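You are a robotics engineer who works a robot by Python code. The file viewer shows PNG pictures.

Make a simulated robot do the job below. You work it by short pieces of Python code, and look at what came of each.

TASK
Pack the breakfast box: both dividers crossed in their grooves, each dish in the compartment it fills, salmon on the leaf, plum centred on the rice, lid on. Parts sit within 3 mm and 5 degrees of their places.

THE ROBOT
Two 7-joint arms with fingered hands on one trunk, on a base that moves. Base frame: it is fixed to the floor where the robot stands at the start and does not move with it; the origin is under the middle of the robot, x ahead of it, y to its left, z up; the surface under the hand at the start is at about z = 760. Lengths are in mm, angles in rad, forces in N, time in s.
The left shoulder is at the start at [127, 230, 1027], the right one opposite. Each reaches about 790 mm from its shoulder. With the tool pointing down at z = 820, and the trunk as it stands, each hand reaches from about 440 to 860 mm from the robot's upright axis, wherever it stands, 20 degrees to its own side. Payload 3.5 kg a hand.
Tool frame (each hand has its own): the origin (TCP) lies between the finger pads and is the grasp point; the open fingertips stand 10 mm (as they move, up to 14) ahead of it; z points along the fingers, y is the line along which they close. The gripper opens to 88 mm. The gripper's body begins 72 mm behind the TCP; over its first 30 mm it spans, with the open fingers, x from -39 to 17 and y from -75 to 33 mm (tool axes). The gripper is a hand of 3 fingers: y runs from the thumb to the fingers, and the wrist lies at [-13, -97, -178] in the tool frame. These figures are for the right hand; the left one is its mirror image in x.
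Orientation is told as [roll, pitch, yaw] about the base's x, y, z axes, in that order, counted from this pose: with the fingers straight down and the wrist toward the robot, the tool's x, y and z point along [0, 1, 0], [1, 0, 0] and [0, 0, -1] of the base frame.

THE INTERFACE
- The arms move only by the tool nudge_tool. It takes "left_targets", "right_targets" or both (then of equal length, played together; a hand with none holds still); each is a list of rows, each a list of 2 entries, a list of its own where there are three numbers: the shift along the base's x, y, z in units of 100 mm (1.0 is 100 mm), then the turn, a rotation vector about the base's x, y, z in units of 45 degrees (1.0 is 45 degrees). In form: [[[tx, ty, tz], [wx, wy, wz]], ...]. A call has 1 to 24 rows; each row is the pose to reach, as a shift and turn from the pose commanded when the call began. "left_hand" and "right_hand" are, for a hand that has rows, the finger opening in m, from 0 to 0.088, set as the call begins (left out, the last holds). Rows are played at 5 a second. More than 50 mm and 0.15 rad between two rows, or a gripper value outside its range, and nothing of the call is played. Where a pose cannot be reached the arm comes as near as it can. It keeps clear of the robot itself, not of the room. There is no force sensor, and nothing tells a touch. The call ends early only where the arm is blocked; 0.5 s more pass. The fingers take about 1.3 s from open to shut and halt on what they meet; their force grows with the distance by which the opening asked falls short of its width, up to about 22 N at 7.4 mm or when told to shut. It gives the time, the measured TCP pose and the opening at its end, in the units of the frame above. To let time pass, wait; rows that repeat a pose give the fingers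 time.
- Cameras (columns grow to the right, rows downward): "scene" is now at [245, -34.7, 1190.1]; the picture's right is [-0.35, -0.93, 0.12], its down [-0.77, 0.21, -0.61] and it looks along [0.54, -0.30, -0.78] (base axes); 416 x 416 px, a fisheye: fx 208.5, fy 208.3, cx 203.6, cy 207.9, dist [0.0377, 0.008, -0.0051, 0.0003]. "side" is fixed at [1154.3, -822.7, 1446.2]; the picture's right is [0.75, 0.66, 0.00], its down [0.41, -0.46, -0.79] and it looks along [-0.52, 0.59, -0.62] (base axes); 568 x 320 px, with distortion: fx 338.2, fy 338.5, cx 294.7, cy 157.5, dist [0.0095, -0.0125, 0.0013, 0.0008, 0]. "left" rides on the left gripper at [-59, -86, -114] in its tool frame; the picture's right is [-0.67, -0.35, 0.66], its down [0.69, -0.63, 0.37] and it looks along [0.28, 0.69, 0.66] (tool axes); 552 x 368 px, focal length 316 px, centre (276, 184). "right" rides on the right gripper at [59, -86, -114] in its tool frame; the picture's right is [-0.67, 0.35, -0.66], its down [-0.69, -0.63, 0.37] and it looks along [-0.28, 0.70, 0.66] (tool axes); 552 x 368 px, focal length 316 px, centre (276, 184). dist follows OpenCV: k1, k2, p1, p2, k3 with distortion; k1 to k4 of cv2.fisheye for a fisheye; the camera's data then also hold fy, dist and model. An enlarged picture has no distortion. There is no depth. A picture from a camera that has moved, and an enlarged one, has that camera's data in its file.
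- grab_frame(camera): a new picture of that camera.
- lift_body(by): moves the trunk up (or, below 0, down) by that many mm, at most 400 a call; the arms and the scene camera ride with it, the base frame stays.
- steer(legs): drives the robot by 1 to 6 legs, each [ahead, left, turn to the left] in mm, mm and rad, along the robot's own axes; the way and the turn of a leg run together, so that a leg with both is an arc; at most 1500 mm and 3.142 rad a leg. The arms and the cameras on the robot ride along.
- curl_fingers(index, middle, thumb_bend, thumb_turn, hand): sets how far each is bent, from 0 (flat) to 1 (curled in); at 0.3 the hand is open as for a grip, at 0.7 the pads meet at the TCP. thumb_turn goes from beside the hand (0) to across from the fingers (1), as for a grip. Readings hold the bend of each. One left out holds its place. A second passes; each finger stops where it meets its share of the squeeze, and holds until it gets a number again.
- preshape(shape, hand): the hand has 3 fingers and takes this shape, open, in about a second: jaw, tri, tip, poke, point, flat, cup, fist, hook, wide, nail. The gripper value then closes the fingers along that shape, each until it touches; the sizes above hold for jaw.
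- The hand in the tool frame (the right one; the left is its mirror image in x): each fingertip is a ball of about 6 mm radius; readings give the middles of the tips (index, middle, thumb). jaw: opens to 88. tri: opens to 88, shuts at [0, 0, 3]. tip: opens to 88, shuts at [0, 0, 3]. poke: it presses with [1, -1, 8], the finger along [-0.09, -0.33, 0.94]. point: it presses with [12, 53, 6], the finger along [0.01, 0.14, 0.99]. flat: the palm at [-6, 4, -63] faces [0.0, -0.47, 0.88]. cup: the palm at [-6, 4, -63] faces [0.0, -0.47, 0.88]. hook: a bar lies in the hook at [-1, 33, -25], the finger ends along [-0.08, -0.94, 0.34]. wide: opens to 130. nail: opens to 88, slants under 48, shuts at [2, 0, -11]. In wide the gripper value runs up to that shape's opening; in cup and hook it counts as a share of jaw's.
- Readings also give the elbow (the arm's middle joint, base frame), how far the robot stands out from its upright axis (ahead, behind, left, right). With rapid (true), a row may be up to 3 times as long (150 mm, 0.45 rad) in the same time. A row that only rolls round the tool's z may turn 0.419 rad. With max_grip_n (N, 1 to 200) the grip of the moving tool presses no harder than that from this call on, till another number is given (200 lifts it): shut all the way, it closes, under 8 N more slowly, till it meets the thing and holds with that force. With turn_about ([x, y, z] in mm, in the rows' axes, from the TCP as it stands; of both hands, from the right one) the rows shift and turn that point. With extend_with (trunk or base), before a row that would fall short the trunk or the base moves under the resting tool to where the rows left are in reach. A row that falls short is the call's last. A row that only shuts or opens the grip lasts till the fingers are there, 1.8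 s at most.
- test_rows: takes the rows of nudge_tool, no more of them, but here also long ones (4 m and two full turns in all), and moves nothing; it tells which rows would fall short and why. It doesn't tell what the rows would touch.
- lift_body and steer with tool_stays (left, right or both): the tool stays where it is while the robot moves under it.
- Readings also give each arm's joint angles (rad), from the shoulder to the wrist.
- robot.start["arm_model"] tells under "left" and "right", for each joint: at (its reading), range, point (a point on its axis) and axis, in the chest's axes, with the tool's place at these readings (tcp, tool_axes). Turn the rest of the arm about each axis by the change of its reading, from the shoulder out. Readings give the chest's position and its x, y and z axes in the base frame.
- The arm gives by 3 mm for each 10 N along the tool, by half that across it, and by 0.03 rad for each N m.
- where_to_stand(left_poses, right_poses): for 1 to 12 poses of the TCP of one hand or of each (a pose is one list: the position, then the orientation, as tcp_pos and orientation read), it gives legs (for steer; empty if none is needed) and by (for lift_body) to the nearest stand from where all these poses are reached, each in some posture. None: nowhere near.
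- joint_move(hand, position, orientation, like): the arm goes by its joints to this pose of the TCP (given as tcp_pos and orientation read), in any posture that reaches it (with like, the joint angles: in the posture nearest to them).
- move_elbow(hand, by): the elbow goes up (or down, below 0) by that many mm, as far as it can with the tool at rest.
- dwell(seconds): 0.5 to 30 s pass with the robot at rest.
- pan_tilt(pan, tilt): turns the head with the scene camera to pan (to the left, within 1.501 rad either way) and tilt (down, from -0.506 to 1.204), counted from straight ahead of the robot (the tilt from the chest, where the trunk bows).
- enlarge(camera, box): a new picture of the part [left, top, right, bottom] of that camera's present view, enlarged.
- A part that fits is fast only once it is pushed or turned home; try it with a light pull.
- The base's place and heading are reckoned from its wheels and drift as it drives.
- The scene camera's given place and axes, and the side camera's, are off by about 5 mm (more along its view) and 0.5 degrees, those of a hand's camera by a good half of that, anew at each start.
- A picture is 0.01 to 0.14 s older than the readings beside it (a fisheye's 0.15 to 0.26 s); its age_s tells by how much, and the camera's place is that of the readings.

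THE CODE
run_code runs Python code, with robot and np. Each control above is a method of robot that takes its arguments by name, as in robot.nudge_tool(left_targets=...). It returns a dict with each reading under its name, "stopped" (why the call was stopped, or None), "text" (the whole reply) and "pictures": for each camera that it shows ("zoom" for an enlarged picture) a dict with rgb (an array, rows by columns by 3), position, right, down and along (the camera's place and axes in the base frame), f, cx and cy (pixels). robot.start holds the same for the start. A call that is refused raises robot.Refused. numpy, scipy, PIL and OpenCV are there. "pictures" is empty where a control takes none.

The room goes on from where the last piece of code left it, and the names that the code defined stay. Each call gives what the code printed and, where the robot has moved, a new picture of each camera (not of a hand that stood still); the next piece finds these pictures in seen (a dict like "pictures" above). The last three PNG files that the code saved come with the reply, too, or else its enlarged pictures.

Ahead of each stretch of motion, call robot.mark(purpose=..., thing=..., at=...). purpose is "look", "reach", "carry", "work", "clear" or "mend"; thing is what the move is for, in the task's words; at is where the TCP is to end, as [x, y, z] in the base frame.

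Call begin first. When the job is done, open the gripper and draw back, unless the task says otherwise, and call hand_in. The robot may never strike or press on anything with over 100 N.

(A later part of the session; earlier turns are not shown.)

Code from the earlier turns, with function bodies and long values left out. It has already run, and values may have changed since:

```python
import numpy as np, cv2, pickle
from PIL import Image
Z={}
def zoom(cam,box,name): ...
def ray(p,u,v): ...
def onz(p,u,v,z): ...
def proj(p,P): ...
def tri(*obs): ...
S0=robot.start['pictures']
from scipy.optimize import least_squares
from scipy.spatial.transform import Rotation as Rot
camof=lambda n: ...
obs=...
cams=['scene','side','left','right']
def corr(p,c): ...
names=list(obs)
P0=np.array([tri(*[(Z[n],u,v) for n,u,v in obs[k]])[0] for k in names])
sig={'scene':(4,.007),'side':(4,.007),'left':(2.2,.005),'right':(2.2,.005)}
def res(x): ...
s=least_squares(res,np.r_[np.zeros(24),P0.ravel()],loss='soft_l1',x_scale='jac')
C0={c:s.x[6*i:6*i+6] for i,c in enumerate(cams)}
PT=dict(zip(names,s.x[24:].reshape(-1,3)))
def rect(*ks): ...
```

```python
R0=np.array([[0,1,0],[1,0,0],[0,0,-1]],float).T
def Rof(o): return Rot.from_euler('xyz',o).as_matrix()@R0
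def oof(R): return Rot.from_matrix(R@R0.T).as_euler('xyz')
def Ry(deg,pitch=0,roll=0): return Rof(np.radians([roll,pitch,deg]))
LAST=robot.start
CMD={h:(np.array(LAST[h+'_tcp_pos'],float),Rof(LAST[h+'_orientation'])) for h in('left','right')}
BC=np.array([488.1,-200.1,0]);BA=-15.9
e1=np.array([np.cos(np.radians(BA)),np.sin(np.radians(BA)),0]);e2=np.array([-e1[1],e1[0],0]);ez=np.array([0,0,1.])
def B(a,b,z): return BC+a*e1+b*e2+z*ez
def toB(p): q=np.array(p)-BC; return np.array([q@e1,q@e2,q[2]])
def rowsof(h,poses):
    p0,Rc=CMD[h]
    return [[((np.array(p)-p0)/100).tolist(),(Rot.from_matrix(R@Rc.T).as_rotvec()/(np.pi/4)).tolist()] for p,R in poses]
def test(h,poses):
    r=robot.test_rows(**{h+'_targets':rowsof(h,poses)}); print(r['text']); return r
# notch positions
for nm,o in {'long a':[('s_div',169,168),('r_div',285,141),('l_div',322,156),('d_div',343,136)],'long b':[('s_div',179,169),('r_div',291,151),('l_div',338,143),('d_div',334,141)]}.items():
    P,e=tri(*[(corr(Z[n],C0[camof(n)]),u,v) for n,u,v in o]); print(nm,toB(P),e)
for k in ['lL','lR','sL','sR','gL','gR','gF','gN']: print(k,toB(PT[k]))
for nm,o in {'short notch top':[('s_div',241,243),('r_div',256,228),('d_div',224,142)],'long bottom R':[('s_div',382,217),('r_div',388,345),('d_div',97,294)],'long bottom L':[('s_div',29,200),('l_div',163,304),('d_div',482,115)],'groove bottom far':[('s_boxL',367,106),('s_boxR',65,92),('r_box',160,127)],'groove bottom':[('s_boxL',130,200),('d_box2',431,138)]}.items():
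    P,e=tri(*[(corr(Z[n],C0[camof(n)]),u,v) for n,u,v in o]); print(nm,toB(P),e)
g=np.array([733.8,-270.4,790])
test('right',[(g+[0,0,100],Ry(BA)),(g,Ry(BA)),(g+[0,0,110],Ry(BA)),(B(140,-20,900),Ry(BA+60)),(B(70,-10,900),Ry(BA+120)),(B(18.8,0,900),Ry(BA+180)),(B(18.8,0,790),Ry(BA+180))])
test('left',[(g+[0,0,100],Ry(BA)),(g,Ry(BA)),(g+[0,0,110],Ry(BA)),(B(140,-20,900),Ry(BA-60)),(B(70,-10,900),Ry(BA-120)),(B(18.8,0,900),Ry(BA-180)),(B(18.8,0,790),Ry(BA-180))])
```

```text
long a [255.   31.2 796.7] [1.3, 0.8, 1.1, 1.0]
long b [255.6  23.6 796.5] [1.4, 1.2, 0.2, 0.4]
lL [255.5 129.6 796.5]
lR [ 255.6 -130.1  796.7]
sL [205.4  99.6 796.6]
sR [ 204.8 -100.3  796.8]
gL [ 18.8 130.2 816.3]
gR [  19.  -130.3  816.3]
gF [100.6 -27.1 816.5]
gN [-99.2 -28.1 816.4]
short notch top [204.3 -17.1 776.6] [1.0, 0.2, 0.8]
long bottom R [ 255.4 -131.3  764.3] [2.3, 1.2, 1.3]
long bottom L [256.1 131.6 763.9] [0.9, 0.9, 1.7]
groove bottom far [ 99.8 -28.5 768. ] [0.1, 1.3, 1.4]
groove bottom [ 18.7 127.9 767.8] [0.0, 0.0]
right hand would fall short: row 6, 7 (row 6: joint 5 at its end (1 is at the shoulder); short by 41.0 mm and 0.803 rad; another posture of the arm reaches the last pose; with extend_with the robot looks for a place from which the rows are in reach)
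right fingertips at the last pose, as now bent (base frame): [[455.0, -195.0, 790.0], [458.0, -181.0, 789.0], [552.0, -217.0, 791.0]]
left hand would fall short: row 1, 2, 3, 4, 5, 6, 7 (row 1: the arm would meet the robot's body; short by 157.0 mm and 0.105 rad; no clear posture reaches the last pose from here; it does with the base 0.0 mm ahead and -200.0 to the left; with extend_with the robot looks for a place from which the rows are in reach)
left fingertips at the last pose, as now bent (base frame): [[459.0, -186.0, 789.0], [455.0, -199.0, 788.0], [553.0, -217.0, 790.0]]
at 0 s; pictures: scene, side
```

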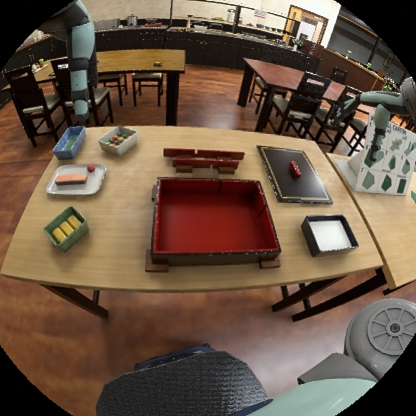

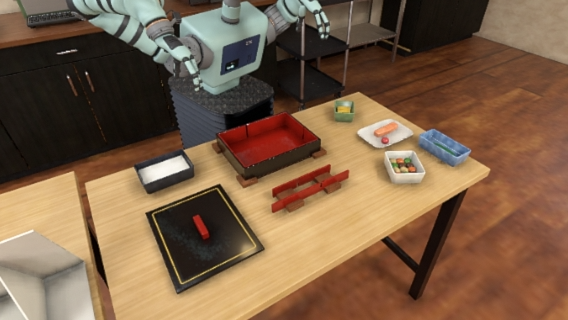

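```python
AM=robot.start['arm_model']
def chest(r=None):
    r=r or LAST
    return np.array(r['chest position'],float),np.array(r['chest axes'],float).T
def fk(h,q,ch=None,pts=False):
    m=AM[h]; R=np.eye(3); t=np.zeros(3); J=[]
    for i in range(7):
        a=np.array(m['axis'][i]);a=a/np.linalg.norm(a);p=np.array(m['point'][i])
        J.append(R@p+t)
        Ri=Rot.from_rotvec(a*(q[i]-m['at'][i])).as_matrix()
        t=t+R@(p-Ri@p); R=R@Ri
    cp,cR=ch or chest()
    P=cp+cR@(R@np.array(m['tcp'])+t); RR=cR@R@np.array(m['tool_axes']).T
    if pts: return P,RR,[cp+cR@j for j in J]
    return P,RR
for h in('left','right'):
    P,RR,J=fk(h,LAST[h+'_joint angles'],pts=True); print(P,oof(RR).round(3).tolist(),np.array(J))
def ik(h,p,R,q0,ch=None,w=0.5):
    rg=np.array(AM[h]['range']); q0=np.clip(q0,rg[:,0]+1e-3,rg[:,1]-1e-3)
    def f(q):
        P,RR=fk(h,q,ch); return np.r_[P-p,200*Rot.from_matrix(RR@R.T).as_rotvec(),w*(q-q0)]
    s=least_squares(f,q0,bounds=(rg[:,0],rg[:,1])); return s.x,np.linalg.norm(s.fun[:6])
test('right',[(g+[0,0,100],Ry(BA)),(g,Ry(BA)),(g+[0,0,110],Ry(BA)),(B(140,-20,900),Ry(BA-60)),(B(70,-10,900),Ry(BA-120)),(B(18.8,0,900),Ry(BA-180)),(B(18.8,0,790),Ry(BA-180))])
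rng=np.random.default_rng(0)
def sols(h,p,R,n=40,ch=None):
    rg=np.array(AM[h]['range']);out=[]
    for i in range(n):
        q,e=ik(h,p,R,rng.uniform(rg[:,0],rg[:,1]),ch,w=0.01)
        if e<1: out.append(q)
    out.sort(key=lambda q:(np.sign(q[5]),q[2]))
    for q in out: print(np.round(q,2).tolist(),fk(h,q,ch,True)[2][3])
print('place');sols('right',B(18.8,0,790),Ry(BA+180))
print('pick');sols('right',g,Ry(BA),25)
```

```text
[ 491.     5.  1104.1] [-0.001, -0.002, 0.001] [[ 106.7  173.   996.9]
 [ 128.4  229.6 1026.6]
 [ 192.   257.6 1084.2]
 [ 346.5  295.5 1225.5]
 [ 375.8  209.6 1256.6]
 [ 393.6   17.7 1281.7]
 [ 426.8   17.7 1237.8]]
[ 410.2 -396.3 1062.7] [0.002, -0.002, -0.0] [[ 106.7 -173.   997. ]
 [ 128.2 -236.7 1002.4]
 [  91.2 -297.5 1058. ]
 [  30.6 -444.1 1199.9]
 [ 122.5 -446.  1227.4]
 [ 313.  -409.3 1240.3]
 [ 346.1 -409.3 1196.4]]
right hand would fall short: row 5, 6, 7 (row 5: joint 3, 7 at its end (1 is at the shoulder); short by 39.0 mm and 0.559 rad; another posture of the arm reaches the last pose; with extend_with the robot looks for a place from which the rows are in reach)
right fingertips at the last pose, as now bent (base frame): [[455.0, -195.0, 790.0], [458.0, -181.0, 789.0], [552.0, -217.0, 791.0]]
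place
[2.36, -0.09, 2.57, 1.46, -1.48, -2.08, -2.78] [ 384.2  -80.4 1092. ]
[2.36, -0.09, 2.57, 1.46, -1.48, -2.08, -2.78] [ 384.2  -80.4 1092. ]
[2.36, 0.79, -2.57, 1.46, -0.69, 1.59, 0.04] [ 396.  -299.1 1150.9]
[2.36, 0.79, -2.56, 1.46, -0.7, 1.59, 0.04] [ 396.  -300.6 1150.2]
[2.03, 1.02, -1.94, 1.48, -1.25, 1.82, 0.29] [ 390.8 -373.9 1085.5]
[1.98, 1.04, -1.86, 1.48, -1.31, 1.86, 0.31] [ 389.9 -380.  1075.3]
[1.46, 0.98, -1.01, 1.47, -2.08, 2.44, 0.23] [ 380.  -401.   962.1]
[1.46, 0.97, -1.0, 1.47, -2.09, 2.45, 0.23] [ 379.9 -400.8  960.7]
[1.42, 0.96, -0.94, 1.47, -2.17, 2.52, 0.19] [ 379.1 -399.3  951.8]
[1.33, 0.88, -0.76, 1.47, -2.51, 2.79, -0.0] [ 376.6 -391.3  924. ]
[2.04, -0.34, 1.95, 1.48, 0.03, 2.86, -1.82] [372.6 -49.4 993.5]
[2.06, -0.33, 1.99, 1.48, 0.09, 2.77, -1.73] [ 373.3  -49.6 1000.1]
[2.09, -0.32, 2.03, 1.48, 0.13, 2.71, -1.66] [ 373.9  -50.  1005.8]
[2.13, -0.3, 2.11, 1.47, 0.19, 2.58, -1.54] [ 375.3  -51.5 1018.7]
[2.24, -0.22, 2.31, 1.47, 0.26, 2.35, -1.32] [ 378.9  -59.1 1049.7]
[2.27, -0.2, 2.36, 1.47, 0.26, 2.29, -1.26] [ 379.9  -62.4 1058.6]
[2.36, -0.09, 2.57, 1.46, 0.25, 2.08, -1.06] [ 384.1  -80.4 1092. ]
[2.36, -0.09, 2.57, 1.46, 0.25, 2.08, -1.06] [ 384.1  -80.4 1092. ]
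pick
[2.17, 0.91, -2.29, 1.26, 1.72, -0.71, 1.43] [ 400.3 -340.1 1107.2]
[1.93, 1.02, -1.82, 1.27, 1.54, -0.99, 1.45] [ 394.1 -377.8 1060.9]
[1.81, 1.03, -1.61, 1.27, 1.48, -1.11, 1.44] [ 391.5 -387.7 1037.8]
[1.2, 0.42, 0.03, 1.25, 0.7, -1.83, 0.98] [ 380.2 -295.9  845.7]
[1.23, 0.23, 0.3, 1.25, 0.44, -1.83, 0.78] [ 381.4 -248.   837.1]
[1.27, 0.13, 0.46, 1.25, 0.28, -1.8, 0.65] [ 382.8 -219.   839.6]
[1.32, 0.05, 0.61, 1.25, 0.13, -1.75, 0.53] [ 384.3 -194.4  846.3]
[1.43, -0.08, 0.9, 1.26, -0.13, -1.63, 0.32] [ 387.5 -155.1  867.7]
[1.68, -0.19, 1.38, 1.27, -0.52, -1.38, 0.02] [ 393.8 -110.8  921. ]
[1.93, -0.19, 1.82, 1.27, -0.84, -1.13, -0.21] [399.7 -94.8 979.2]
[2.16, -0.07, 2.27, 1.26, -1.21, -0.82, -0.4] [ 405.5 -104.3 1044.2]
[2.27, 0.79, -2.57, 1.25, -1.51, 0.53, -2.06] [ 404.1 -306.7 1128.1]
[2.16, 0.91, -2.27, 1.26, -1.81, 0.72, -2.08] [ 400.  -342.1 1105.6]
[1.2, 0.45, -0.02, 1.25, 2.73, 1.83, 3.0] [ 380.  -302.9  848.4]
[1.2, 0.45, -0.02, 1.25, 2.73, 1.83, 3.0] [ 380.  -302.9  848.4]
[1.37, -0.02, 0.75, 1.26, 2.11, 1.7, 2.54] [ 385.7 -174.2  855.3]
[1.75, -0.2, 1.5, 1.27, 1.79, 1.32, 2.35] [ 395.3 -104.2  936.1]
[1.76, -0.2, 1.52, 1.27, 1.79, 1.31, 2.35] [ 395.6 -103.3  938.5]
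[1.91, -0.19, 1.79, 1.27, 1.7, 1.15, 2.32] [399.3 -95.1 975.1]
at 0 s; pictures: scene, side
```

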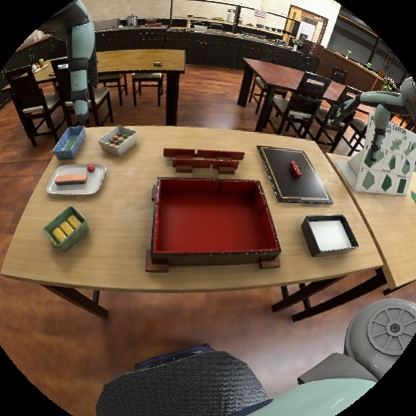

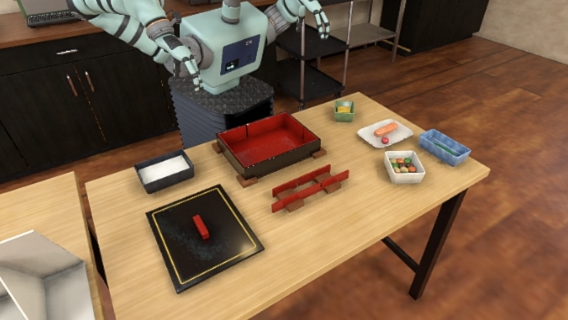

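```python
Sc=corr(S0['scene'],C0['scene']); Sd=corr(S0['side'],C0['side'])
for uv in[(3,273),(100,287),(200,290),(300,282),(381,263)]: print('edge',onz(Sc,*uv,760),toB(onz(Sc,*uv,760)))
for uv in[(358,92),(490,170),(85,183)]: print('corner',onz(Sd,*uv,760),toB(onz(Sd,*uv,760)))
def cont(h,poses,q0,ch=None,w=3):
    q=np.array(q0,float)
    for p,R in poses:
        for _ in range(3): q,e=ik(h,p,R,q,ch,w=w)
        print(np.round(p),round(np.degrees(oof(R)[2])),np.round(q,2).tolist(),round(e,1),fk(h,q,ch,True)[2][3])
    return q
path=[(g,Ry(BA)),(g+[0,0,110],Ry(BA))]+[(g*(1-t)+B(18.8,0,790)*t+[0,0,110],Ry(BA+180*t)) for t in np.linspace(0,1,10)[1:]]+[(B(18.8,0,790),Ry(BA+180))]
cont('right',path,[2.16,0.91,-2.27,1.26,-1.81,0.72,-2.08])
def pose6(p,R): return list(map(float,p))+list(map(float,oof(R)))
def wts(**k):
    r=robot.where_to_stand(**{h+'_poses':[pose6(*x) for x in v] for h,v in k.items()}); print(r['text'])
print('white');wts(left=[([877,-9,795],Ry(-46)),(B(-40,-78,800),Ry(-16))]);wts(left=[([877,-9,795],Ry(-136)),(B(-40,-78,800),Ry(-106))]);wts(right=[([877,-9,795],Ry(44)),(B(-40,-78,800),Ry(74))])
print('green');wts(left=[([552,146,795],Ry(-54)),(B(59,-78,800),Ry(-106))]);wts(left=[([552,146,795],Ry(36)),(B(59,-78,800),Ry(-16))])
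print('blue');wts(left=[([928,168,795],Ry(-15)),(B(59,50,800),Ry(-106))])
print('salmon');wts(left=[([735,130,775],Ry(-16)),(B(59,50,780),Ry(-16))])
print('rice');wts(right=[([348,-498,795],Ry(-15)),(B(-40,50,800),Ry(-16))])
```

```text
edge [481.9 348.1 760. ] [-156.1  525.5  760. ]
edge [403.3  83.5 760. ] [-159.2  249.5  760. ]
edge [ 343.4 -119.1  760. ] [-161.3   38.3  760. ]
edge [ 276.5 -347.   760. ] [-163.2 -199.2  760. ]
edge [ 196.9 -665.3  760. ] [-152.6 -527.2  760. ]
corner [483.  354.9 760. ] [-157.   532.4  760. ]
corner [1078.2  183.2  760. ] [462.5 530.3 760. ]
corner [ 191.4 -676.1  760. ] [-154.9 -539.1  760. ]
[ 734. -270.  790.] -16 [2.16, 0.91, -2.27, 1.26, -1.81, 0.72, -2.08] 0.0 [ 400.  -342.2 1105.5]
[ 734. -270.  900.] -16 [2.34, 0.99, -2.23, 1.25, -1.67, 0.93, -2.38] 0.0 [ 376.1 -349.1 1154.1]
[ 709. -263.  900.] 4 [2.32, 1.14, -2.14, 1.39, -1.58, 0.8, -2.72] 0.0 [ 355.4 -388.3 1149.9]
[ 683. -256.  900.] 24 [2.24, 1.28, -1.98, 1.55, -1.57, 0.76, -3.0] 15.9 [ 335.2 -423.4 1135. ]
[ 658. -249.  900.] 44 [2.42, 1.32, -2.24, 1.76, -1.58, 0.5, -3.0] 54.4 [ 314.  -427.4 1161. ]
[ 633. -241.  900.] 64 [2.64, 1.26, -2.57, 1.92, -1.6, 0.18, -3.0] 89.8 [ 301.5 -410.7 1195.9]
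[ 607. -234.  900.] 84 [2.63, 1.29, -2.57, 2.02, -1.85, 0.09, -3.0] 122.0 [ 298.5 -418.4 1190.5]
[ 582. -227.  900.] 104 [2.49, 1.03, -2.56, 1.32, -2.7, -1.46, -1.45] 0.0 [ 353.4 -359.3 1181.9]
[ 557. -220.  900.] 124 [2.47, 1.0, -2.5, 1.32, -2.71, -1.67, -1.57] 0.0 [ 359.4 -351.1 1179.9]
[ 531. -212.  900.] 144 [2.48, 0.97, -2.45, 1.37, -2.75, -1.83, -1.7] 0.0 [ 362.7 -340.7 1182.7]
[ 506. -205.  900.] 164 [2.5, 0.94, -2.4, 1.46, -2.83, -1.93, -1.83] 0.0 [ 362.5 -331.  1189.3]
[ 506. -205.  790.] 164 [2.35, 0.78, -2.57, 1.44, -2.86, -1.62, -2.16] 3.2 [ 397.6 -297.6 1148.4]
white
legs: [[150.0, 0.0, 0.0], [0.0, 0.0, -0.524]]
by: 0.0
legs: [[300.0, 75.0, 0.0], [0.0, 0.0, -0.524]]
by: 0.0
legs: [[225.0, 150.0, 0.0]]
by: 0.0
green
legs: [[150.0, -75.0, 0.0]]
by: 0.0
legs: [[75.0, -75.0, 0.0]]
by: 0.0
blue
legs: [[150.0, 0.0, 0.0], [0.0, 0.0, -0.262]]
by: -100.0
salmon
legs: []
by: -100.0
rice
legs: []
by: 0.0
at 0 s; pictures: scene, side
```

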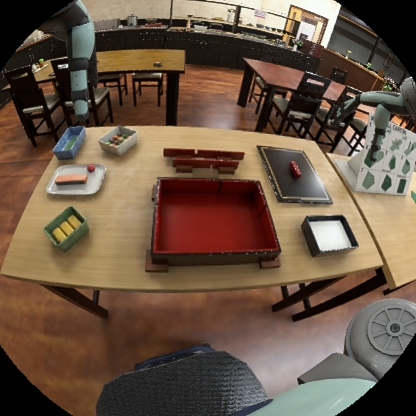

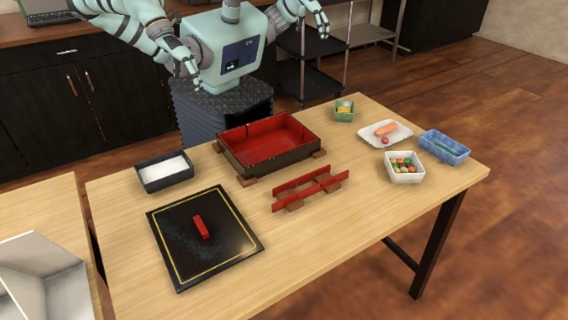

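```python
path=[(g,Ry(BA)),(g+[0,0,110],Ry(BA))]+[(g*(1-t)+B(18.8,0,790)*t+[0,0,110],Ry(BA-180*t)) for t in np.linspace(0,1,10)[1:]]+[(B(18.8,0,790),Ry(BA+180))]
cont('right',path,[2.1,0.95,-2.15,1.26,-1.9,0.78,-2.08])
zoom('side',[130,0,330,170],'d_base')
zoom('scene',[80,300,300,416],'s_base')
```

```text
[ 734. -270.  790.] -16 [2.1, 0.95, -2.16, 1.26, -1.9, 0.79, -2.11] 0.0 [ 398.5 -353.  1095.3]
[ 734. -270.  900.] -16 [2.29, 1.02, -2.13, 1.25, -1.76, 0.99, -2.39] 0.0 [ 376.8 -357.9 1144.4]
[ 709. -263.  900.] -36 [2.38, 0.95, -2.23, 1.34, -1.88, 1.21, -1.99] 0.0 [ 376.1 -336.2 1164.7]
[ 683. -256.  900.] -56 [2.44, 0.86, -2.3, 1.36, -1.88, 1.44, -1.75] 0.0 [ 379.5 -309.2 1175.8]
[ 658. -249.  900.] -76 [2.46, 0.77, -2.34, 1.31, -1.82, 1.68, -1.57] 0.0 [ 384.3 -284.  1178.8]
[ 633. -241.  900.] -96 [2.45, 0.71, -2.37, 1.25, -1.74, 1.89, -1.43] 0.0 [ 388.9 -265.4 1176.6]
[ 607. -234.  900.] -116 [2.44, 0.67, -2.39, 1.19, -1.66, 2.09, -1.28] 0.0 [ 392.4 -256.5 1172.5]
[ 582. -227.  900.] -136 [2.43, 0.68, -2.39, 1.17, -1.57, 2.23, -1.07] 0.0 [ 393.6 -260.4 1169.6]
[ 557. -220.  900.] -156 [2.42, 0.75, -2.36, 1.21, -1.44, 2.28, -0.77] 0.0 [ 391.  -279.2 1169.2]
[ 531. -212.  900.] -176 [2.42, 0.86, -2.3, 1.31, -1.26, 2.19, -0.35] 0.0 [ 382.  -310.1 1171.3]
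[ 506. -205.  900.] 164 [2.44, 0.99, -2.28, 1.46, -1.03, 1.97, 0.11] 0.0 [ 364.3 -345.7 1176.7]
[ 506. -205.  790.] 164 [2.22, 0.93, -2.26, 1.47, -0.98, 1.68, 0.2] 0.0 [ 393.9 -343.2 1121.7]
d_base {'position': array([1154.3, -822.7, 1446.2]), 'right': array([0.8, 0.7, 0. ]), 'down': array([ 0.4, -0.5, -0.8]), 'along': array([-0.5,  0.6, -0.6]), 'f': 634.4, 'cx': 405.4, 'cy': 295.5, 'age_s': 0.099, 'rgb': (319, 568, 3)}
s_base {'position': array([ 245. ,  -34.7, 1190.1]), 'right': array([-0.3, -0.9,  0.1]), 'down': array([-0.8,  0.2, -0.6]), 'along': array([ 0.5, -0.3, -0.8]), 'f': 236.7, 'cx': 241.2, 'cy': -51.2, 'age_s': 0.167, 'rgb': (416, 416, 3)}
at 0 s; pictures: d_base.png, s_base.png
```

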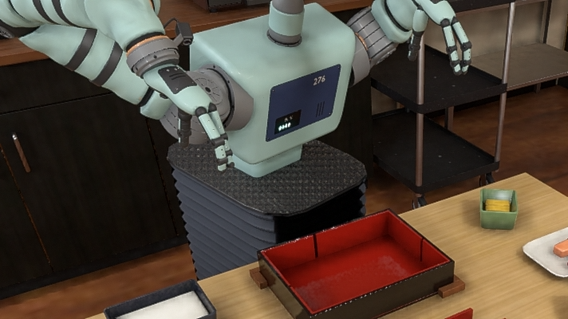

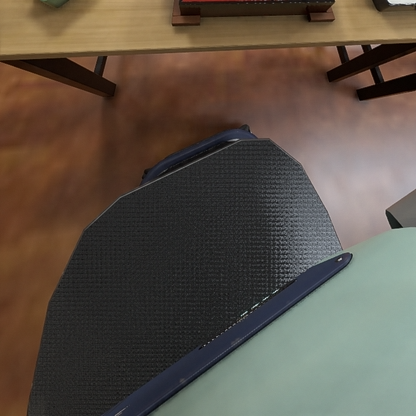

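```python
cz=lambda n:corr(Z[n],C0[camof(n)])
print(tri((cz('s_base'),268,139),(cz('d_base'),290,213)),tri((cz('s_base'),122,196),(cz('d_base'),362,180)))
for uv in[(301,166),(268,139),(243,139),(190,160),(122,196),(83,232),(49,303),(335,230)]: print(onz(cz('s_base'),*uv,820))
items={
'whiteP':('left',[877,-9,795],[-46,-136,44]),'whiteQ':('left',B(-40,-78,800),[-16,-106,74]),
'greenP':('left',[552,146,795],[-54,36,-144]),'greenQ':('left',B(59,-78,800),[-106,-16,-196]),
'blueP':('left',[928,168,795],[-15,-105,75]),'blueQ':('left',B(59,50,800),[-106,-196,-16]),
'salmonP':('left',[735,130,775],[-16,-106]),'plumP':('left',[763,87,775],[-16,-60]),'plumQ':('left',B(-40,50,800),[-16,-60]),
'riceP':('right',[348,-498,795],[-15,75]),'riceQ':('right',B(-40,50,800),[-16,74]),
'lidP':('right',[606,-557,780],[-106,74]),'lidQ':('right',B(0,0,835),[-16]),
'longP':('right',g,[-16]),'longQ':('right',B(19,0,790),[164]),'shortQ':('right',B(0,-28,790),[74])}
def tostand(p,yaw,st):
    c,s=np.cos(np.radians(st[2])),np.sin(np.radians(st[2])); q=np.array(p,float)-[st[0],st[1],0]
    return np.array([c*q[0]+s*q[1],-s*q[0]+c*q[1],q[2]]),yaw-st[2]
def stand_eval(st,keys=None):
    print('stand',st,toB([st[0],st[1],0]))
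    for k,(h,p,ys) in items.items():
        if keys and k not in keys: continue
        o=[]
        for y in ys:
            q,yy=tostand(p,y,st)
            r=robot.where_to_stand(**{h+'_poses':[pose6(q,Ry(yy))]})
            o.append((y,r.get('legs'),r.get('by')))
        print(' ',k,o)
stand_eval((0,0,0))
stand_eval((110,-10,-20))
```

```text
(array([ 210.3, -119.1,  757.4]), [1.5, 1.5]) (array([225. ,  77. , 760.4]), [4.8, 4.8])
[ 178.3 -135.7  820. ]
[ 214.8 -108.5  820. ]
[225.4 -79.3 820. ]
[228.8 -15.  820. ]
[225.5  57.5 820. ]
[212.9  93.6 820. ]
[179.3 119.  820. ]
[ 120.7 -145.9  820. ]
stand (0, 0, 0) [-524.2   58.7    0. ]
  whiteP [(-46, [[225.0, -75.0, 0.0]], 0.0), (-136, [[300.0, 75.0, 0.0], [0.0, 0.0, -0.524]], 0.0), (44, [[150.0, -75.0, 0.0], [0.0, 0.0, -0.262]], -100.0)]
  whiteQ [(-16, [[0.0, -75.0, 0.0]], 0.0), (-106, [[0.0, 0.0, -0.262]], 0.0), (74, [[0.0, -225.0, 0.0]], 0.0)]
  greenP [(-54, [], 0.0), (36, [], 0.0), (-144, [], -100.0)]
  greenQ [(-106, [[75.0, -150.0, 0.0]], 0.0), (-16, [[75.0, -75.0, 0.0]], 0.0), (-196, [[150.0, -150.0, 0.0], [0.0, 0.0, -0.262]], 0.0)]
  blueP [(-15, [[150.0, 0.0, 0.0], [0.0, 0.0, -0.262]], -100.0), (-105, [[300.0, 75.0, 0.0], [0.0, 0.0, -0.524]], 0.0), (75, [[300.0, 0.0, 0.0], [0.0, 0.0, -0.262]], 0.0)]
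  blueQ [(-106, [[75.0, -75.0, 0.0]], 0.0), (-196, [[150.0, -150.0, 0.0]], 0.0), (-16, [], -100.0)]
  salmonP [(-16, [], -100.0), (-106, [[150.0, 75.0, 0.0]], -100.0)]
  plumP [(-16, [[75.0, 0.0, 0.0]], -100.0), (-60, [[75.0, 0.0, 0.0]], -100.0)]
  plumQ [(-16, [], 0.0), (-60, [], 0.0)]
  riceP [(-15, [], 0.0), (75, [], 0.0)]
  riceQ [(-16, [], 0.0), (74, [], 0.0)]
  lidP [(-106, [[75.0, -75.0, 0.0]], 0.0), (74, [[150.0, -75.0, 0.0]], 0.0)]
  lidQ [(-16, [], 0.0)]
  longP [(-16, [], -100.0)]
  longQ [(164, [], -100.0)]
  shortQ [(74, [], 0.0)]
stand (110, -10, -20) [-415.7   79.2    0. ]
  whiteP [(-46, [], -100.0), (-136, [[150.0, 75.0, 0.0]], -100.0), (44, [[75.0, 0.0, 0.0]], 0.0)]
  whiteQ [(-16, [], 0.0), (-106, [], 0.0), (74, [[0.0, -75.0, 0.0]], 0.0)]
  greenP [(-54, [], 0.0), (36, [], 100.0), (-144, [], 0.0)]
  greenQ [(-106, [], 0.0), (-16, [], 0.0), (-196, [[75.0, -75.0, 0.0]], 0.0)]
  blueP [(-15, [[75.0, 0.0, 0.0]], 0.0), (-105, [[150.0, 150.0, 0.0]], 0.0), (75, [[75.0, 0.0, 0.0]], -100.0)]
  blueQ [(-106, [], 0.0), (-196, [], -100.0), (-16, [], 0.0)]
  salmonP [(-16, [], 0.0), (-106, [], 0.0)]
  plumP [(-16, [], 0.0), (-60, [], 0.0)]
  plumQ [(-16, [], 0.0), (-60, [], 0.0)]
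  riceP [(-15, [], 0.0), (75, [], 0.0)]
  riceQ [(-16, [], 0.0), (74, [], 0.0)]
  lidP [(-106, [], -100.0), (74, [[75.0, 0.0, 0.0]], -100.0)]
  lidQ [(-16, [], 0.0)]
  longP [(-16, [[0.0, 75.0, 0.0]], 0.0)]
  longQ [(164, [], 0.0)]
  shortQ [(74, [], 0.0)]
at 0 s; pictures: scene, side
```

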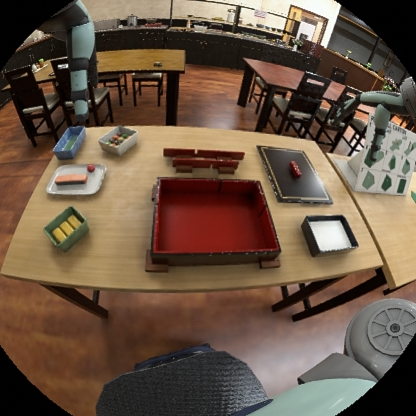

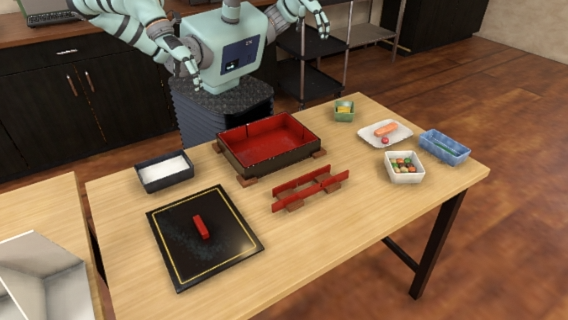

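```python
pre=g+[0,0,110]
qf,e=ik('right',pre,Ry(BA),np.array([2.25,1.05,-2.1,1.25,-1.8,1.0,-2.39]),w=0.5);print(qf.round(2).tolist(),e)
q0=np.array(LAST['right_joint angles'])
for t in np.linspace(0,1,11):
    P,RR,J=fk('right',q0+(qf-q0)*t,pts=True); print(round(t,1),P,'cam',P+RR@[59,-86,-114],'elbow',J[3],'z',RR[:,2].round(1))
```

```text
[2.27, 1.03, -2.09, 1.25, -1.8, 1.02, -2.39] 5.2338252590989614e-05
0.0 [ 410.2 -396.3 1062.7] cam [ 323.9 -337.5 1176.6] elbow [  30.6 -444.1 1199.9] z [ 0.  0. -1.]
0.1 [ 473.1 -469.5 1068.9] cam [ 353.9 -399.1 1137.5] elbow [  54.5 -477.3 1170.6] z [ 0.3 -0.3 -0.9]
0.2 [ 534.8 -521.  1079.3] cam [ 395.7 -456.3 1097.4] elbow [  86.8 -501.4 1143.2] z [ 0.5 -0.5 -0.7]
0.3 [ 595.4 -538.6 1093.8] cam [ 447.2 -503.  1068.6] elbow [ 125.6 -515.7 1119.9] z [ 0.7 -0.7 -0.3]
0.4 [ 652.1 -513.9 1107.6] cam [ 505.9 -528.6 1059.9] elbow [ 168.8 -519.8 1102.4] z [ 0.8 -0.6  0.1]
0.5 [ 698.2 -447.9 1109.9] cam [ 567.4 -520.6 1071.7] elbow [ 213.6 -513.7 1092. ] z [ 0.9 -0.2  0.4]
0.6 [ 725.2 -355.9 1087.6] cam [ 622.5 -471.2 1092.9] elbow [ 257.5 -498.1 1089. ] z [0.8 0.3 0.5]
0.7 [ 730.3 -267.8 1035.1] cam [ 660.  -386.8 1104.3] elbow [ 297.8 -473.7 1093.3] z [0.6 0.8 0.3]
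0.8 [ 722.5 -217.2  964. ] cam [ 674.2 -291.8 1090.4] elbow [ 332.3 -441.8 1104.3] z [ 0.3  0.9 -0.2]
0.9 [ 719.3 -222.1  905.7] cam [ 671.5 -219.1 1052.6] elbow [ 359.2 -403.7 1120.6] z [ 0.   0.6 -0.8]
1.0 [ 733.8 -270.4  900. ] cam [ 667.3 -190.1 1014. ] elbow [ 377.1 -360.9 1140.7] z [-0. -0. -1.]
at 0 s; pictures: none, as the robot has not moved
```

```python
def upd(r):
    global LAST
    LAST=r
def show(r,hs=('left','right')):
    print('t',r['time'],'stopped',r['stopped'])
    for h in hs:
        print(h,r[h+'_tcp_pos'],np.degrees(r[h+'_orientation']).round(2).tolist(),'open',r[h+'_opening'],'q',np.round(r[h+'_joint angles'],2).tolist(),'tips',r[h+'_fingertips'])
    print('chest',r['chest position'],'base',r['robot x, y, heading'])
robot.mark(purpose='reach',thing='long divider',at=pre.tolist())
r=robot.joint_move(hand='right',position=pre.tolist(),orientation=oof(Ry(BA)).tolist(),like=qf.tolist())
upd(r);show(r);print(r['text'][:400]);CMD['right']=(pre.copy(),Ry(BA))
```

```text
t 5.0 stopped None
left [493.0, 3.3, 1101.7] [0.11, 0.06, -0.06] open 87.6 q [2.57, 0.87, -1.37, 1.73, 2.32, -1.98, 2.08] tips [[-4.7, 48.5, 1.7], [9.0, 49.1, 3.3], [0.8, -50.5, 0.7]]
right [733.5, -270.3, 900.5] [0.11, 0.11, -15.7] open 87.9 q [2.29, 1.04, -2.09, 1.28, -1.81, 1.02, -2.38] tips [[5.2, 48.9, 1.8], [-9.4, 49.9, 3.3], [-0.1, -50.5, 1.4]]
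chest [73.2, -0.7, 1009.0] base [0.5, -3.2, 0.002]
time: 5.0
left_tcp_pos: [493.0, 3.3, 1101.7]
left_orientation: [0.002, 0.001, -0.001]
left_opening: 87.6
left_shape: jaw
left_bend: [0.3, 0.3, 0.3, 0.97]
left_fingertips: [[-4.7, 48.5, 1.7], [9.0, 49.1, 3.3], [0.8, -50.5, 0.7]]
left_joint angles: [2.569, 0.873, -1.367, 1.733, 2.321, -1.983, 2.075]
left_elbow: [344.3, 291.8, 1226.6]
right_tcp_pos: [733.5, -270.3, 900.5]
right_orientation: [0.002, 0
at 5 s; pictures: scene, right, side
```

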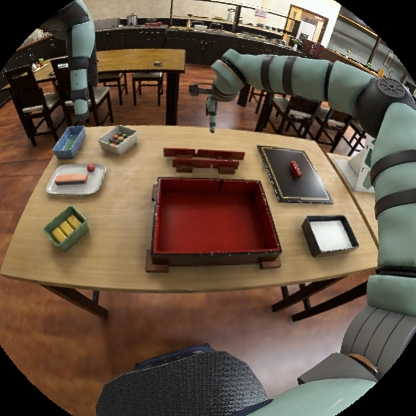

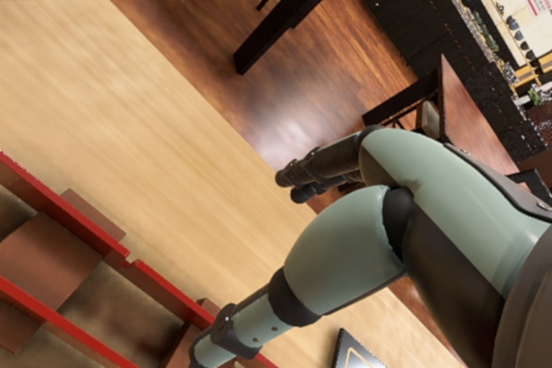

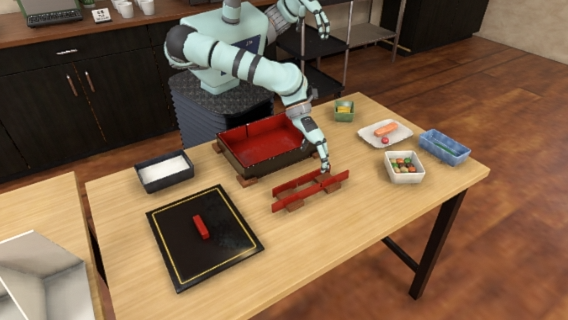

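```python
def Rc(p): return np.stack([p['right'],p['down'],p['along']],1)
CC={}
for c in cams:
    M=Rc(S0[c]); CC[c]=np.r_[M.T@C0[c][:3],M.T@C0[c][3:]]
def cc(p,c):
    if isinstance(c,str): c=CC[c]
    M=Rc(p); q=dict(p); q['position']=p['position']+M@c[:3]
    M2=M@Rot.from_rotvec(c[3:]).as_matrix(); q['right'],q['down'],q['along']=M2.T
    return q
cz=lambda n:cc(Z[n],camof(n))
def overlay(p,segs,name,sc=2,pts=(),col=(0,255,255)):
    im=cv2.resize(p['rgb'],None,fx=sc,fy=sc,interpolation=cv2.INTER_CUBIC)
    for a,b in segs:
        L=np.linspace(a,b,12)
        if (((L-p['position'])@p['along'])<5).any(): continue
        uv=proj(p,L)*sc-0.5
        if np.abs(uv).max()>2e4: continue
        cv2.polylines(im,[np.round(uv*16).astype(np.int32)],False,col,1,cv2.LINE_AA,4)
    for P in pts:
        u,v=proj(p,np.array(P))*sc-0.5; cv2.circle(im,(int(u*16),int(v*16)),48,(0,255,0),1,cv2.LINE_AA,4)
    Image.fromarray(im).save(name+'.png')
def boxsegs(c,ax,half):
    c=np.array(c,float);S=[]
    import itertools
    for i in range(3):
        j,k=[(1,2),(0,2),(0,1)][i]
        for sj,sk in itertools.product((-1,1),(-1,1)):
            o=c+sj*half[j]*ax[j]+sk*half[k]*ax[k]; S.append((o-half[i]*ax[i],o+half[i]*ax[i]))
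    return S
def tips(r,h):
    return np.array(r[h+'_tcp_pos'])+np.array(r[h+'_fingertips'])@Rof(r[h+'_orientation']).T
segs=boxsegs(B(255.5,0,780.4),(e1,e2,ez),(3,130.3,16.3))+boxsegs(B(205.2,0,780.4),(e1,e2,ez),(3,100.2,16.3))
zoom('right',[0,130,330,368],'r_p1'); zoom('scene',[160,100,260,180],'s_p1'); zoom('side',[262,125,372,218],'d_p1')
overlay(cz('r_p1'),segs,'o1',pts=tips(LAST,'right'));overlay(cz('s_p1'),segs,'o2',pts=tips(LAST,'right'));overlay(cz('d_p1'),segs,'o3',pts=tips(LAST,'right'))
```

```text
r_p1 {'position': array([ 666.4, -191.2, 1014.6]), 'right': array([ 0.2, -0.7,  0.7]), 'down': array([-0.8, -0.5, -0.4]), 'along': array([ 0.6, -0.5, -0.7]), 'f': 487.8, 'cx': 426.8, 'cy': 83.5, 'age_s': 0.084, 'rgb': (368, 552, 3)}
s_p1 {'position': array([ 247.2,  -34.1, 1189.2]), 'right': array([-0.3, -0.9,  0.1]), 'down': array([-0.8,  0.2, -0.6]), 'along': array([ 0.5, -0.3, -0.8]), 'f': 782.1, 'cx': 180.2, 'cy': 486.0, 'age_s': 0.162, 'rgb': (416, 416, 3)}
d_p1 {'position': array([1154.3, -822.7, 1446.2]), 'right': array([0.8, 0.7, 0. ]), 'down': array([ 0.4, -0.5, -0.8]), 'along': array([-0.5,  0.6, -0.6]), 'f': 1162.0, 'cx': 207.5, 'cy': 111.6, 'age_s': 0.093, 'rgb': (319, 568, 3)}
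at 5 s; pictures: o1.png, o2.png, o3.png
```

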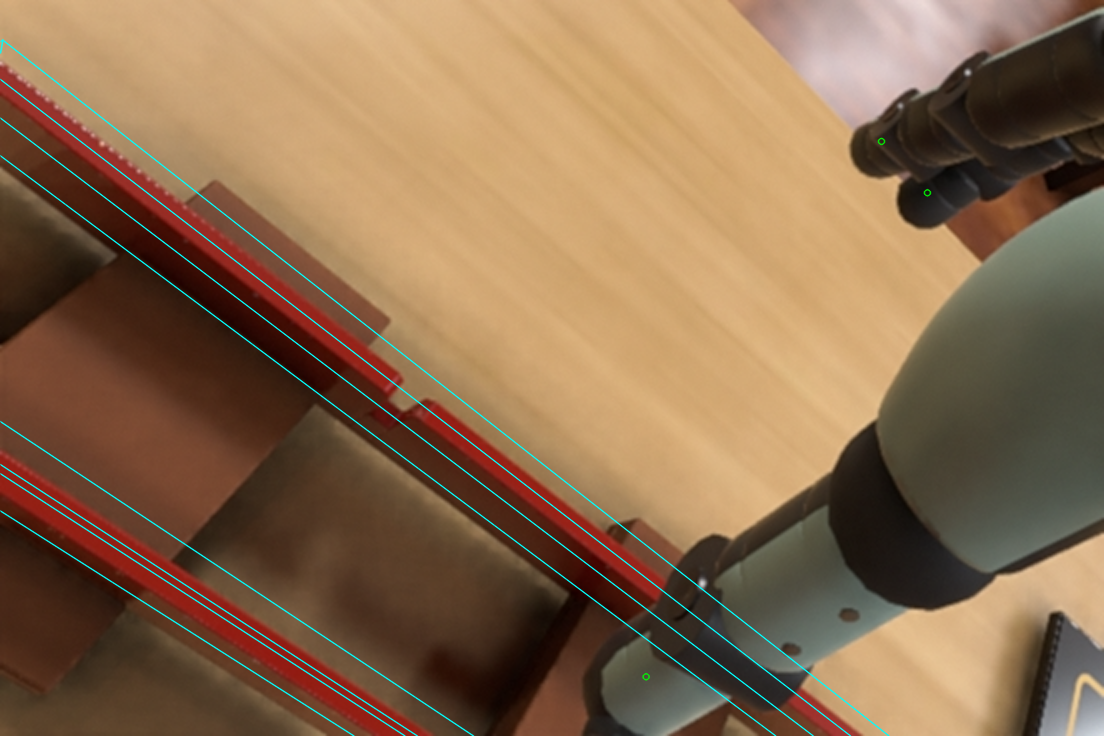

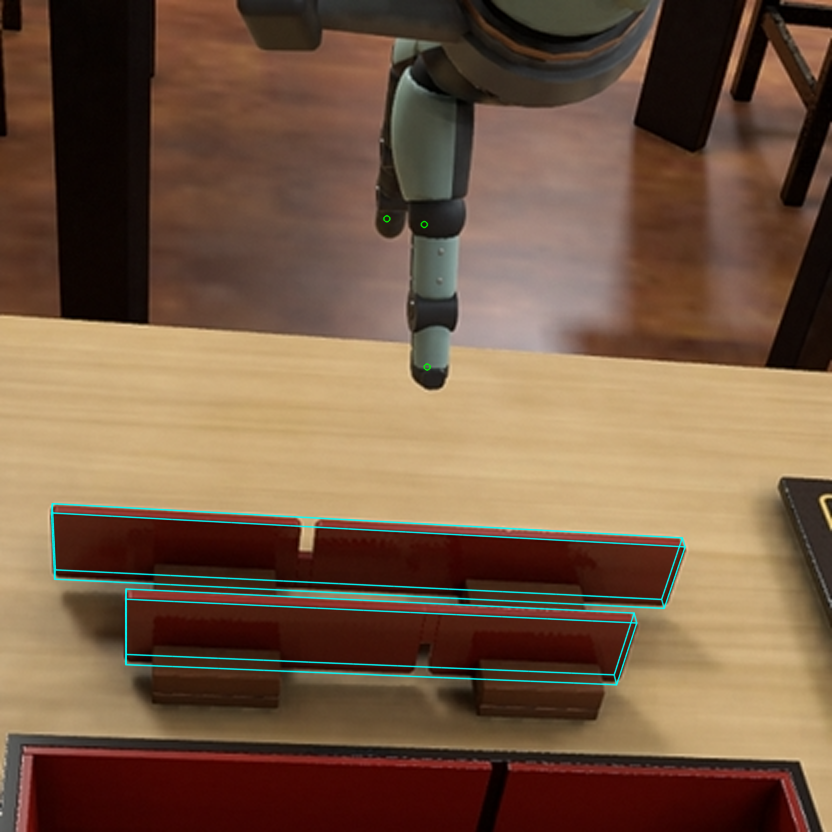

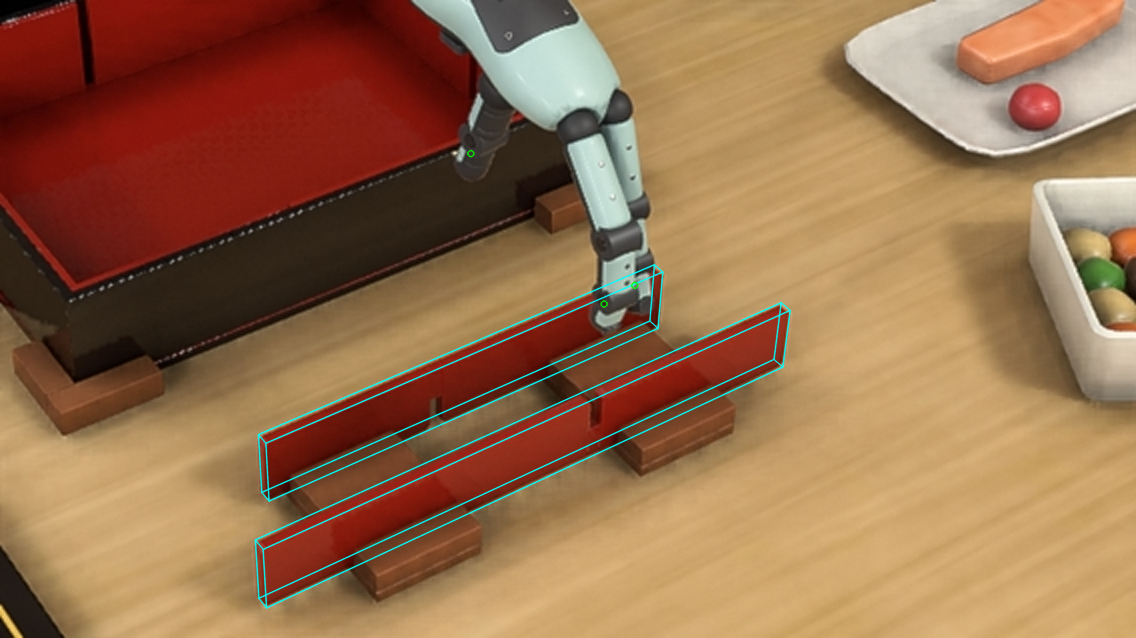

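```python
from scipy.spatial.transform import Slerp
def interp(h,way,step=35,astep=0.13,ease=True,nmin=1,round_=0):
    # way: list of (p,R); polyline from the commanded pose, corners rounded, eased at both ends
    W=[CMD[h]]+[(np.array(p,float),R) for p,R in way]
    Ps=[];Rs=[]
    for (p0,Ra),(p1,Rb) in zip(W[:-1],W[1:]):
        rv=Rot.from_matrix(Rb@Ra.T).as_rotvec()
        n=max(2,int(max(np.linalg.norm(p1-p0)/2,np.linalg.norm(rv)/0.007)))
        for t in np.linspace(0,1,n,endpoint=False):
            Ps.append(p0+(p1-p0)*t);Rs.append(Rot.from_rotvec(rv*t).as_matrix()@Ra)
    Ps.append(W[-1][0]);Rs.append(W[-1][1]);Ps=np.array(Ps);Rs=np.array(Rs)
    if round_:
        k=int(round_/2);P2=Ps.copy();R2=Rs.copy()
        for i in range(len(Ps)):
            kk=min(k,i,len(Ps)-1-i);P2[i]=Ps[i-kk:i+kk+1].mean(0);R2[i]=Rot.from_matrix(Rs[i-kk:i+kk+1]).mean().as_matrix()
        Ps,Rs=P2,R2
    RR=Rot.from_matrix(Rs)
    d=np.maximum(np.linalg.norm(np.diff(Ps,axis=0),axis=1)/step,(RR[1:]*RR[:-1].inv()).magnitude()/astep)+1e-9
    s=np.r_[0,np.cumsum(d)];L=s[-1]
    n=max(nmin,int(np.ceil(L+(1.2 if ease and L>1 else 0))))
    w=np.ones(n)
    if ease and n>2: w[0]=0.55;w[-1]=0.35
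    ts=np.cumsum(w)/w.sum()*L; ts[-1]=L
    sl=Slerp(s,RR)
    return [(np.array([np.interp(t,s,Ps[:,i]) for i in range(3)]),sl(min(t,L)).as_matrix()) for t in ts]
def play(h,poses,grip=None,quiet=False,**kw):
    nch=int(np.ceil(len(poses)/24));sz=int(np.ceil(len(poses)/nch))
    for i in range(0,len(poses),sz):
        ch=poses[i:i+sz]; a={h+'_targets':rowsof(h,ch)}
        if grip is not None and i==0: a[h+'_hand']=grip
        r=robot.nudge_tool(**a,**kw); upd(r); CMD[h]=(np.array(ch[-1][0],float),ch[-1][1])
        if r['stopped']: print('STOPPED',r['stopped']); print(r['text'][:600]); break
    if not quiet: show(r,(h,))
    return r
def go(h,way,grip=None,step=35,astep=0.13,nmin=1,round_=0,ease=True,**kw):
    return play(h,interp(h,way,step,astep,ease,nmin,round_),grip,**kw)
def grip(h,w,n=1,**kw): return play(h,[CMD[h]]*n,w,**kw)
gl=B(255.3,0,791)
robot.mark(purpose='reach',thing='long divider',at=gl.tolist())
go('right',[(gl,Ry(BA))],grip=0.03,step=16)
zoom('right',[100,100,420,368],'r_g1')
```

```text
t 7.2 stopped None
right [734.8, -269.7, 791.0] [0.11, 0.11, -15.7] open 30.5 q [2.09, 0.98, -2.1, 1.29, -1.96, 0.84, -2.12] tips [[5.0, 21.4, 3.2], [-8.8, 21.1, 3.2], [-0.2, -22.5, 2.1]]
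chest [73.3, -0.7, 1009.0] base [0.5, -3.2, 0.002]
r_g1 {'position': array([ 669.1, -190.3,  905.5]), 'right': array([ 0.2, -0.7,  0.7]), 'down': array([-0.8, -0.5, -0.4]), 'along': array([ 0.6, -0.5, -0.7]), 'f': 433.2, 'cx': 298.0, 'cy': 115.3, 'age_s': 0.091, 'rgb': (368, 552, 3)}
at 7 s; pictures: scene, right, side, r_g1.png
```

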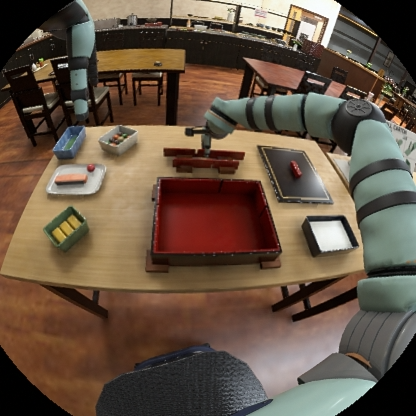

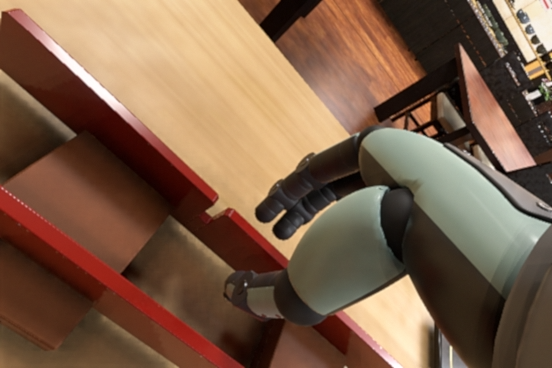

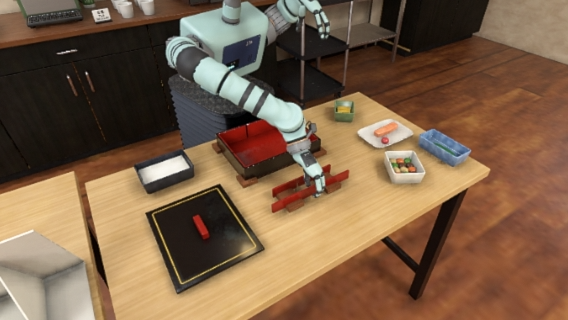

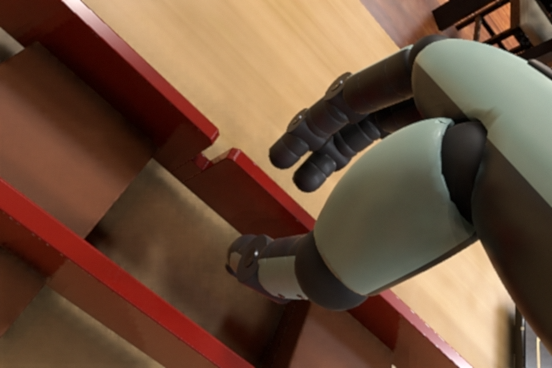

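```python
segs=boxsegs(B(255.5,0,780.4),(e1,e2,ez),(2,130.3,16.3))+boxsegs(B(205.2,0,780.4),(e1,e2,ez),(2,100.2,16.3))
RD={'p1':None,'g1':LAST}
zoom('right',[0,0,552,368],'r_g1f'); zoom('scene',[172,112,242,182],'s_g1'); zoom('side',[262,145,357,218],'d_g1')
overlay(cz('r_g1f'),segs,'o1',pts=tips(LAST,'right'));overlay(cz('s_g1'),segs,'o2',pts=tips(LAST,'right'));overlay(cz('d_g1'),segs,'o3',pts=tips(LAST,'right'))
```

```text
r_g1f {'position': array([ 669.1, -190.3,  905.5]), 'right': array([ 0.2, -0.7,  0.7]), 'down': array([-0.8, -0.5, -0.4]), 'along': array([ 0.6, -0.5, -0.7]), 'f': 315.5, 'cx': 276.0, 'cy': 184.0, 'age_s': 0.091, 'rgb': (368, 552, 3)}
s_g1 {'position': array([ 247.3,  -34.1, 1189.2]), 'right': array([-0.3, -0.9,  0.1]), 'down': array([-0.8,  0.2, -0.6]), 'along': array([ 0.5, -0.3, -0.8]), 'f': 1119.3, 'cx': 187.6, 'cy': 555.4, 'age_s': 0.169, 'rgb': (416, 416, 3)}
d_g1 {'position': array([1154.3, -822.7, 1446.2]), 'right': array([0.8, 0.7, 0. ]), 'down': array([ 0.4, -0.5, -0.8]), 'along': array([-0.5,  0.6, -0.6]), 'f': 1480.6, 'cx': 219.2, 'cy': 54.7, 'age_s': 0.101, 'rgb': (319, 568, 3)}
at 7 s; pictures: o1.png, o2.png, o3.png
```

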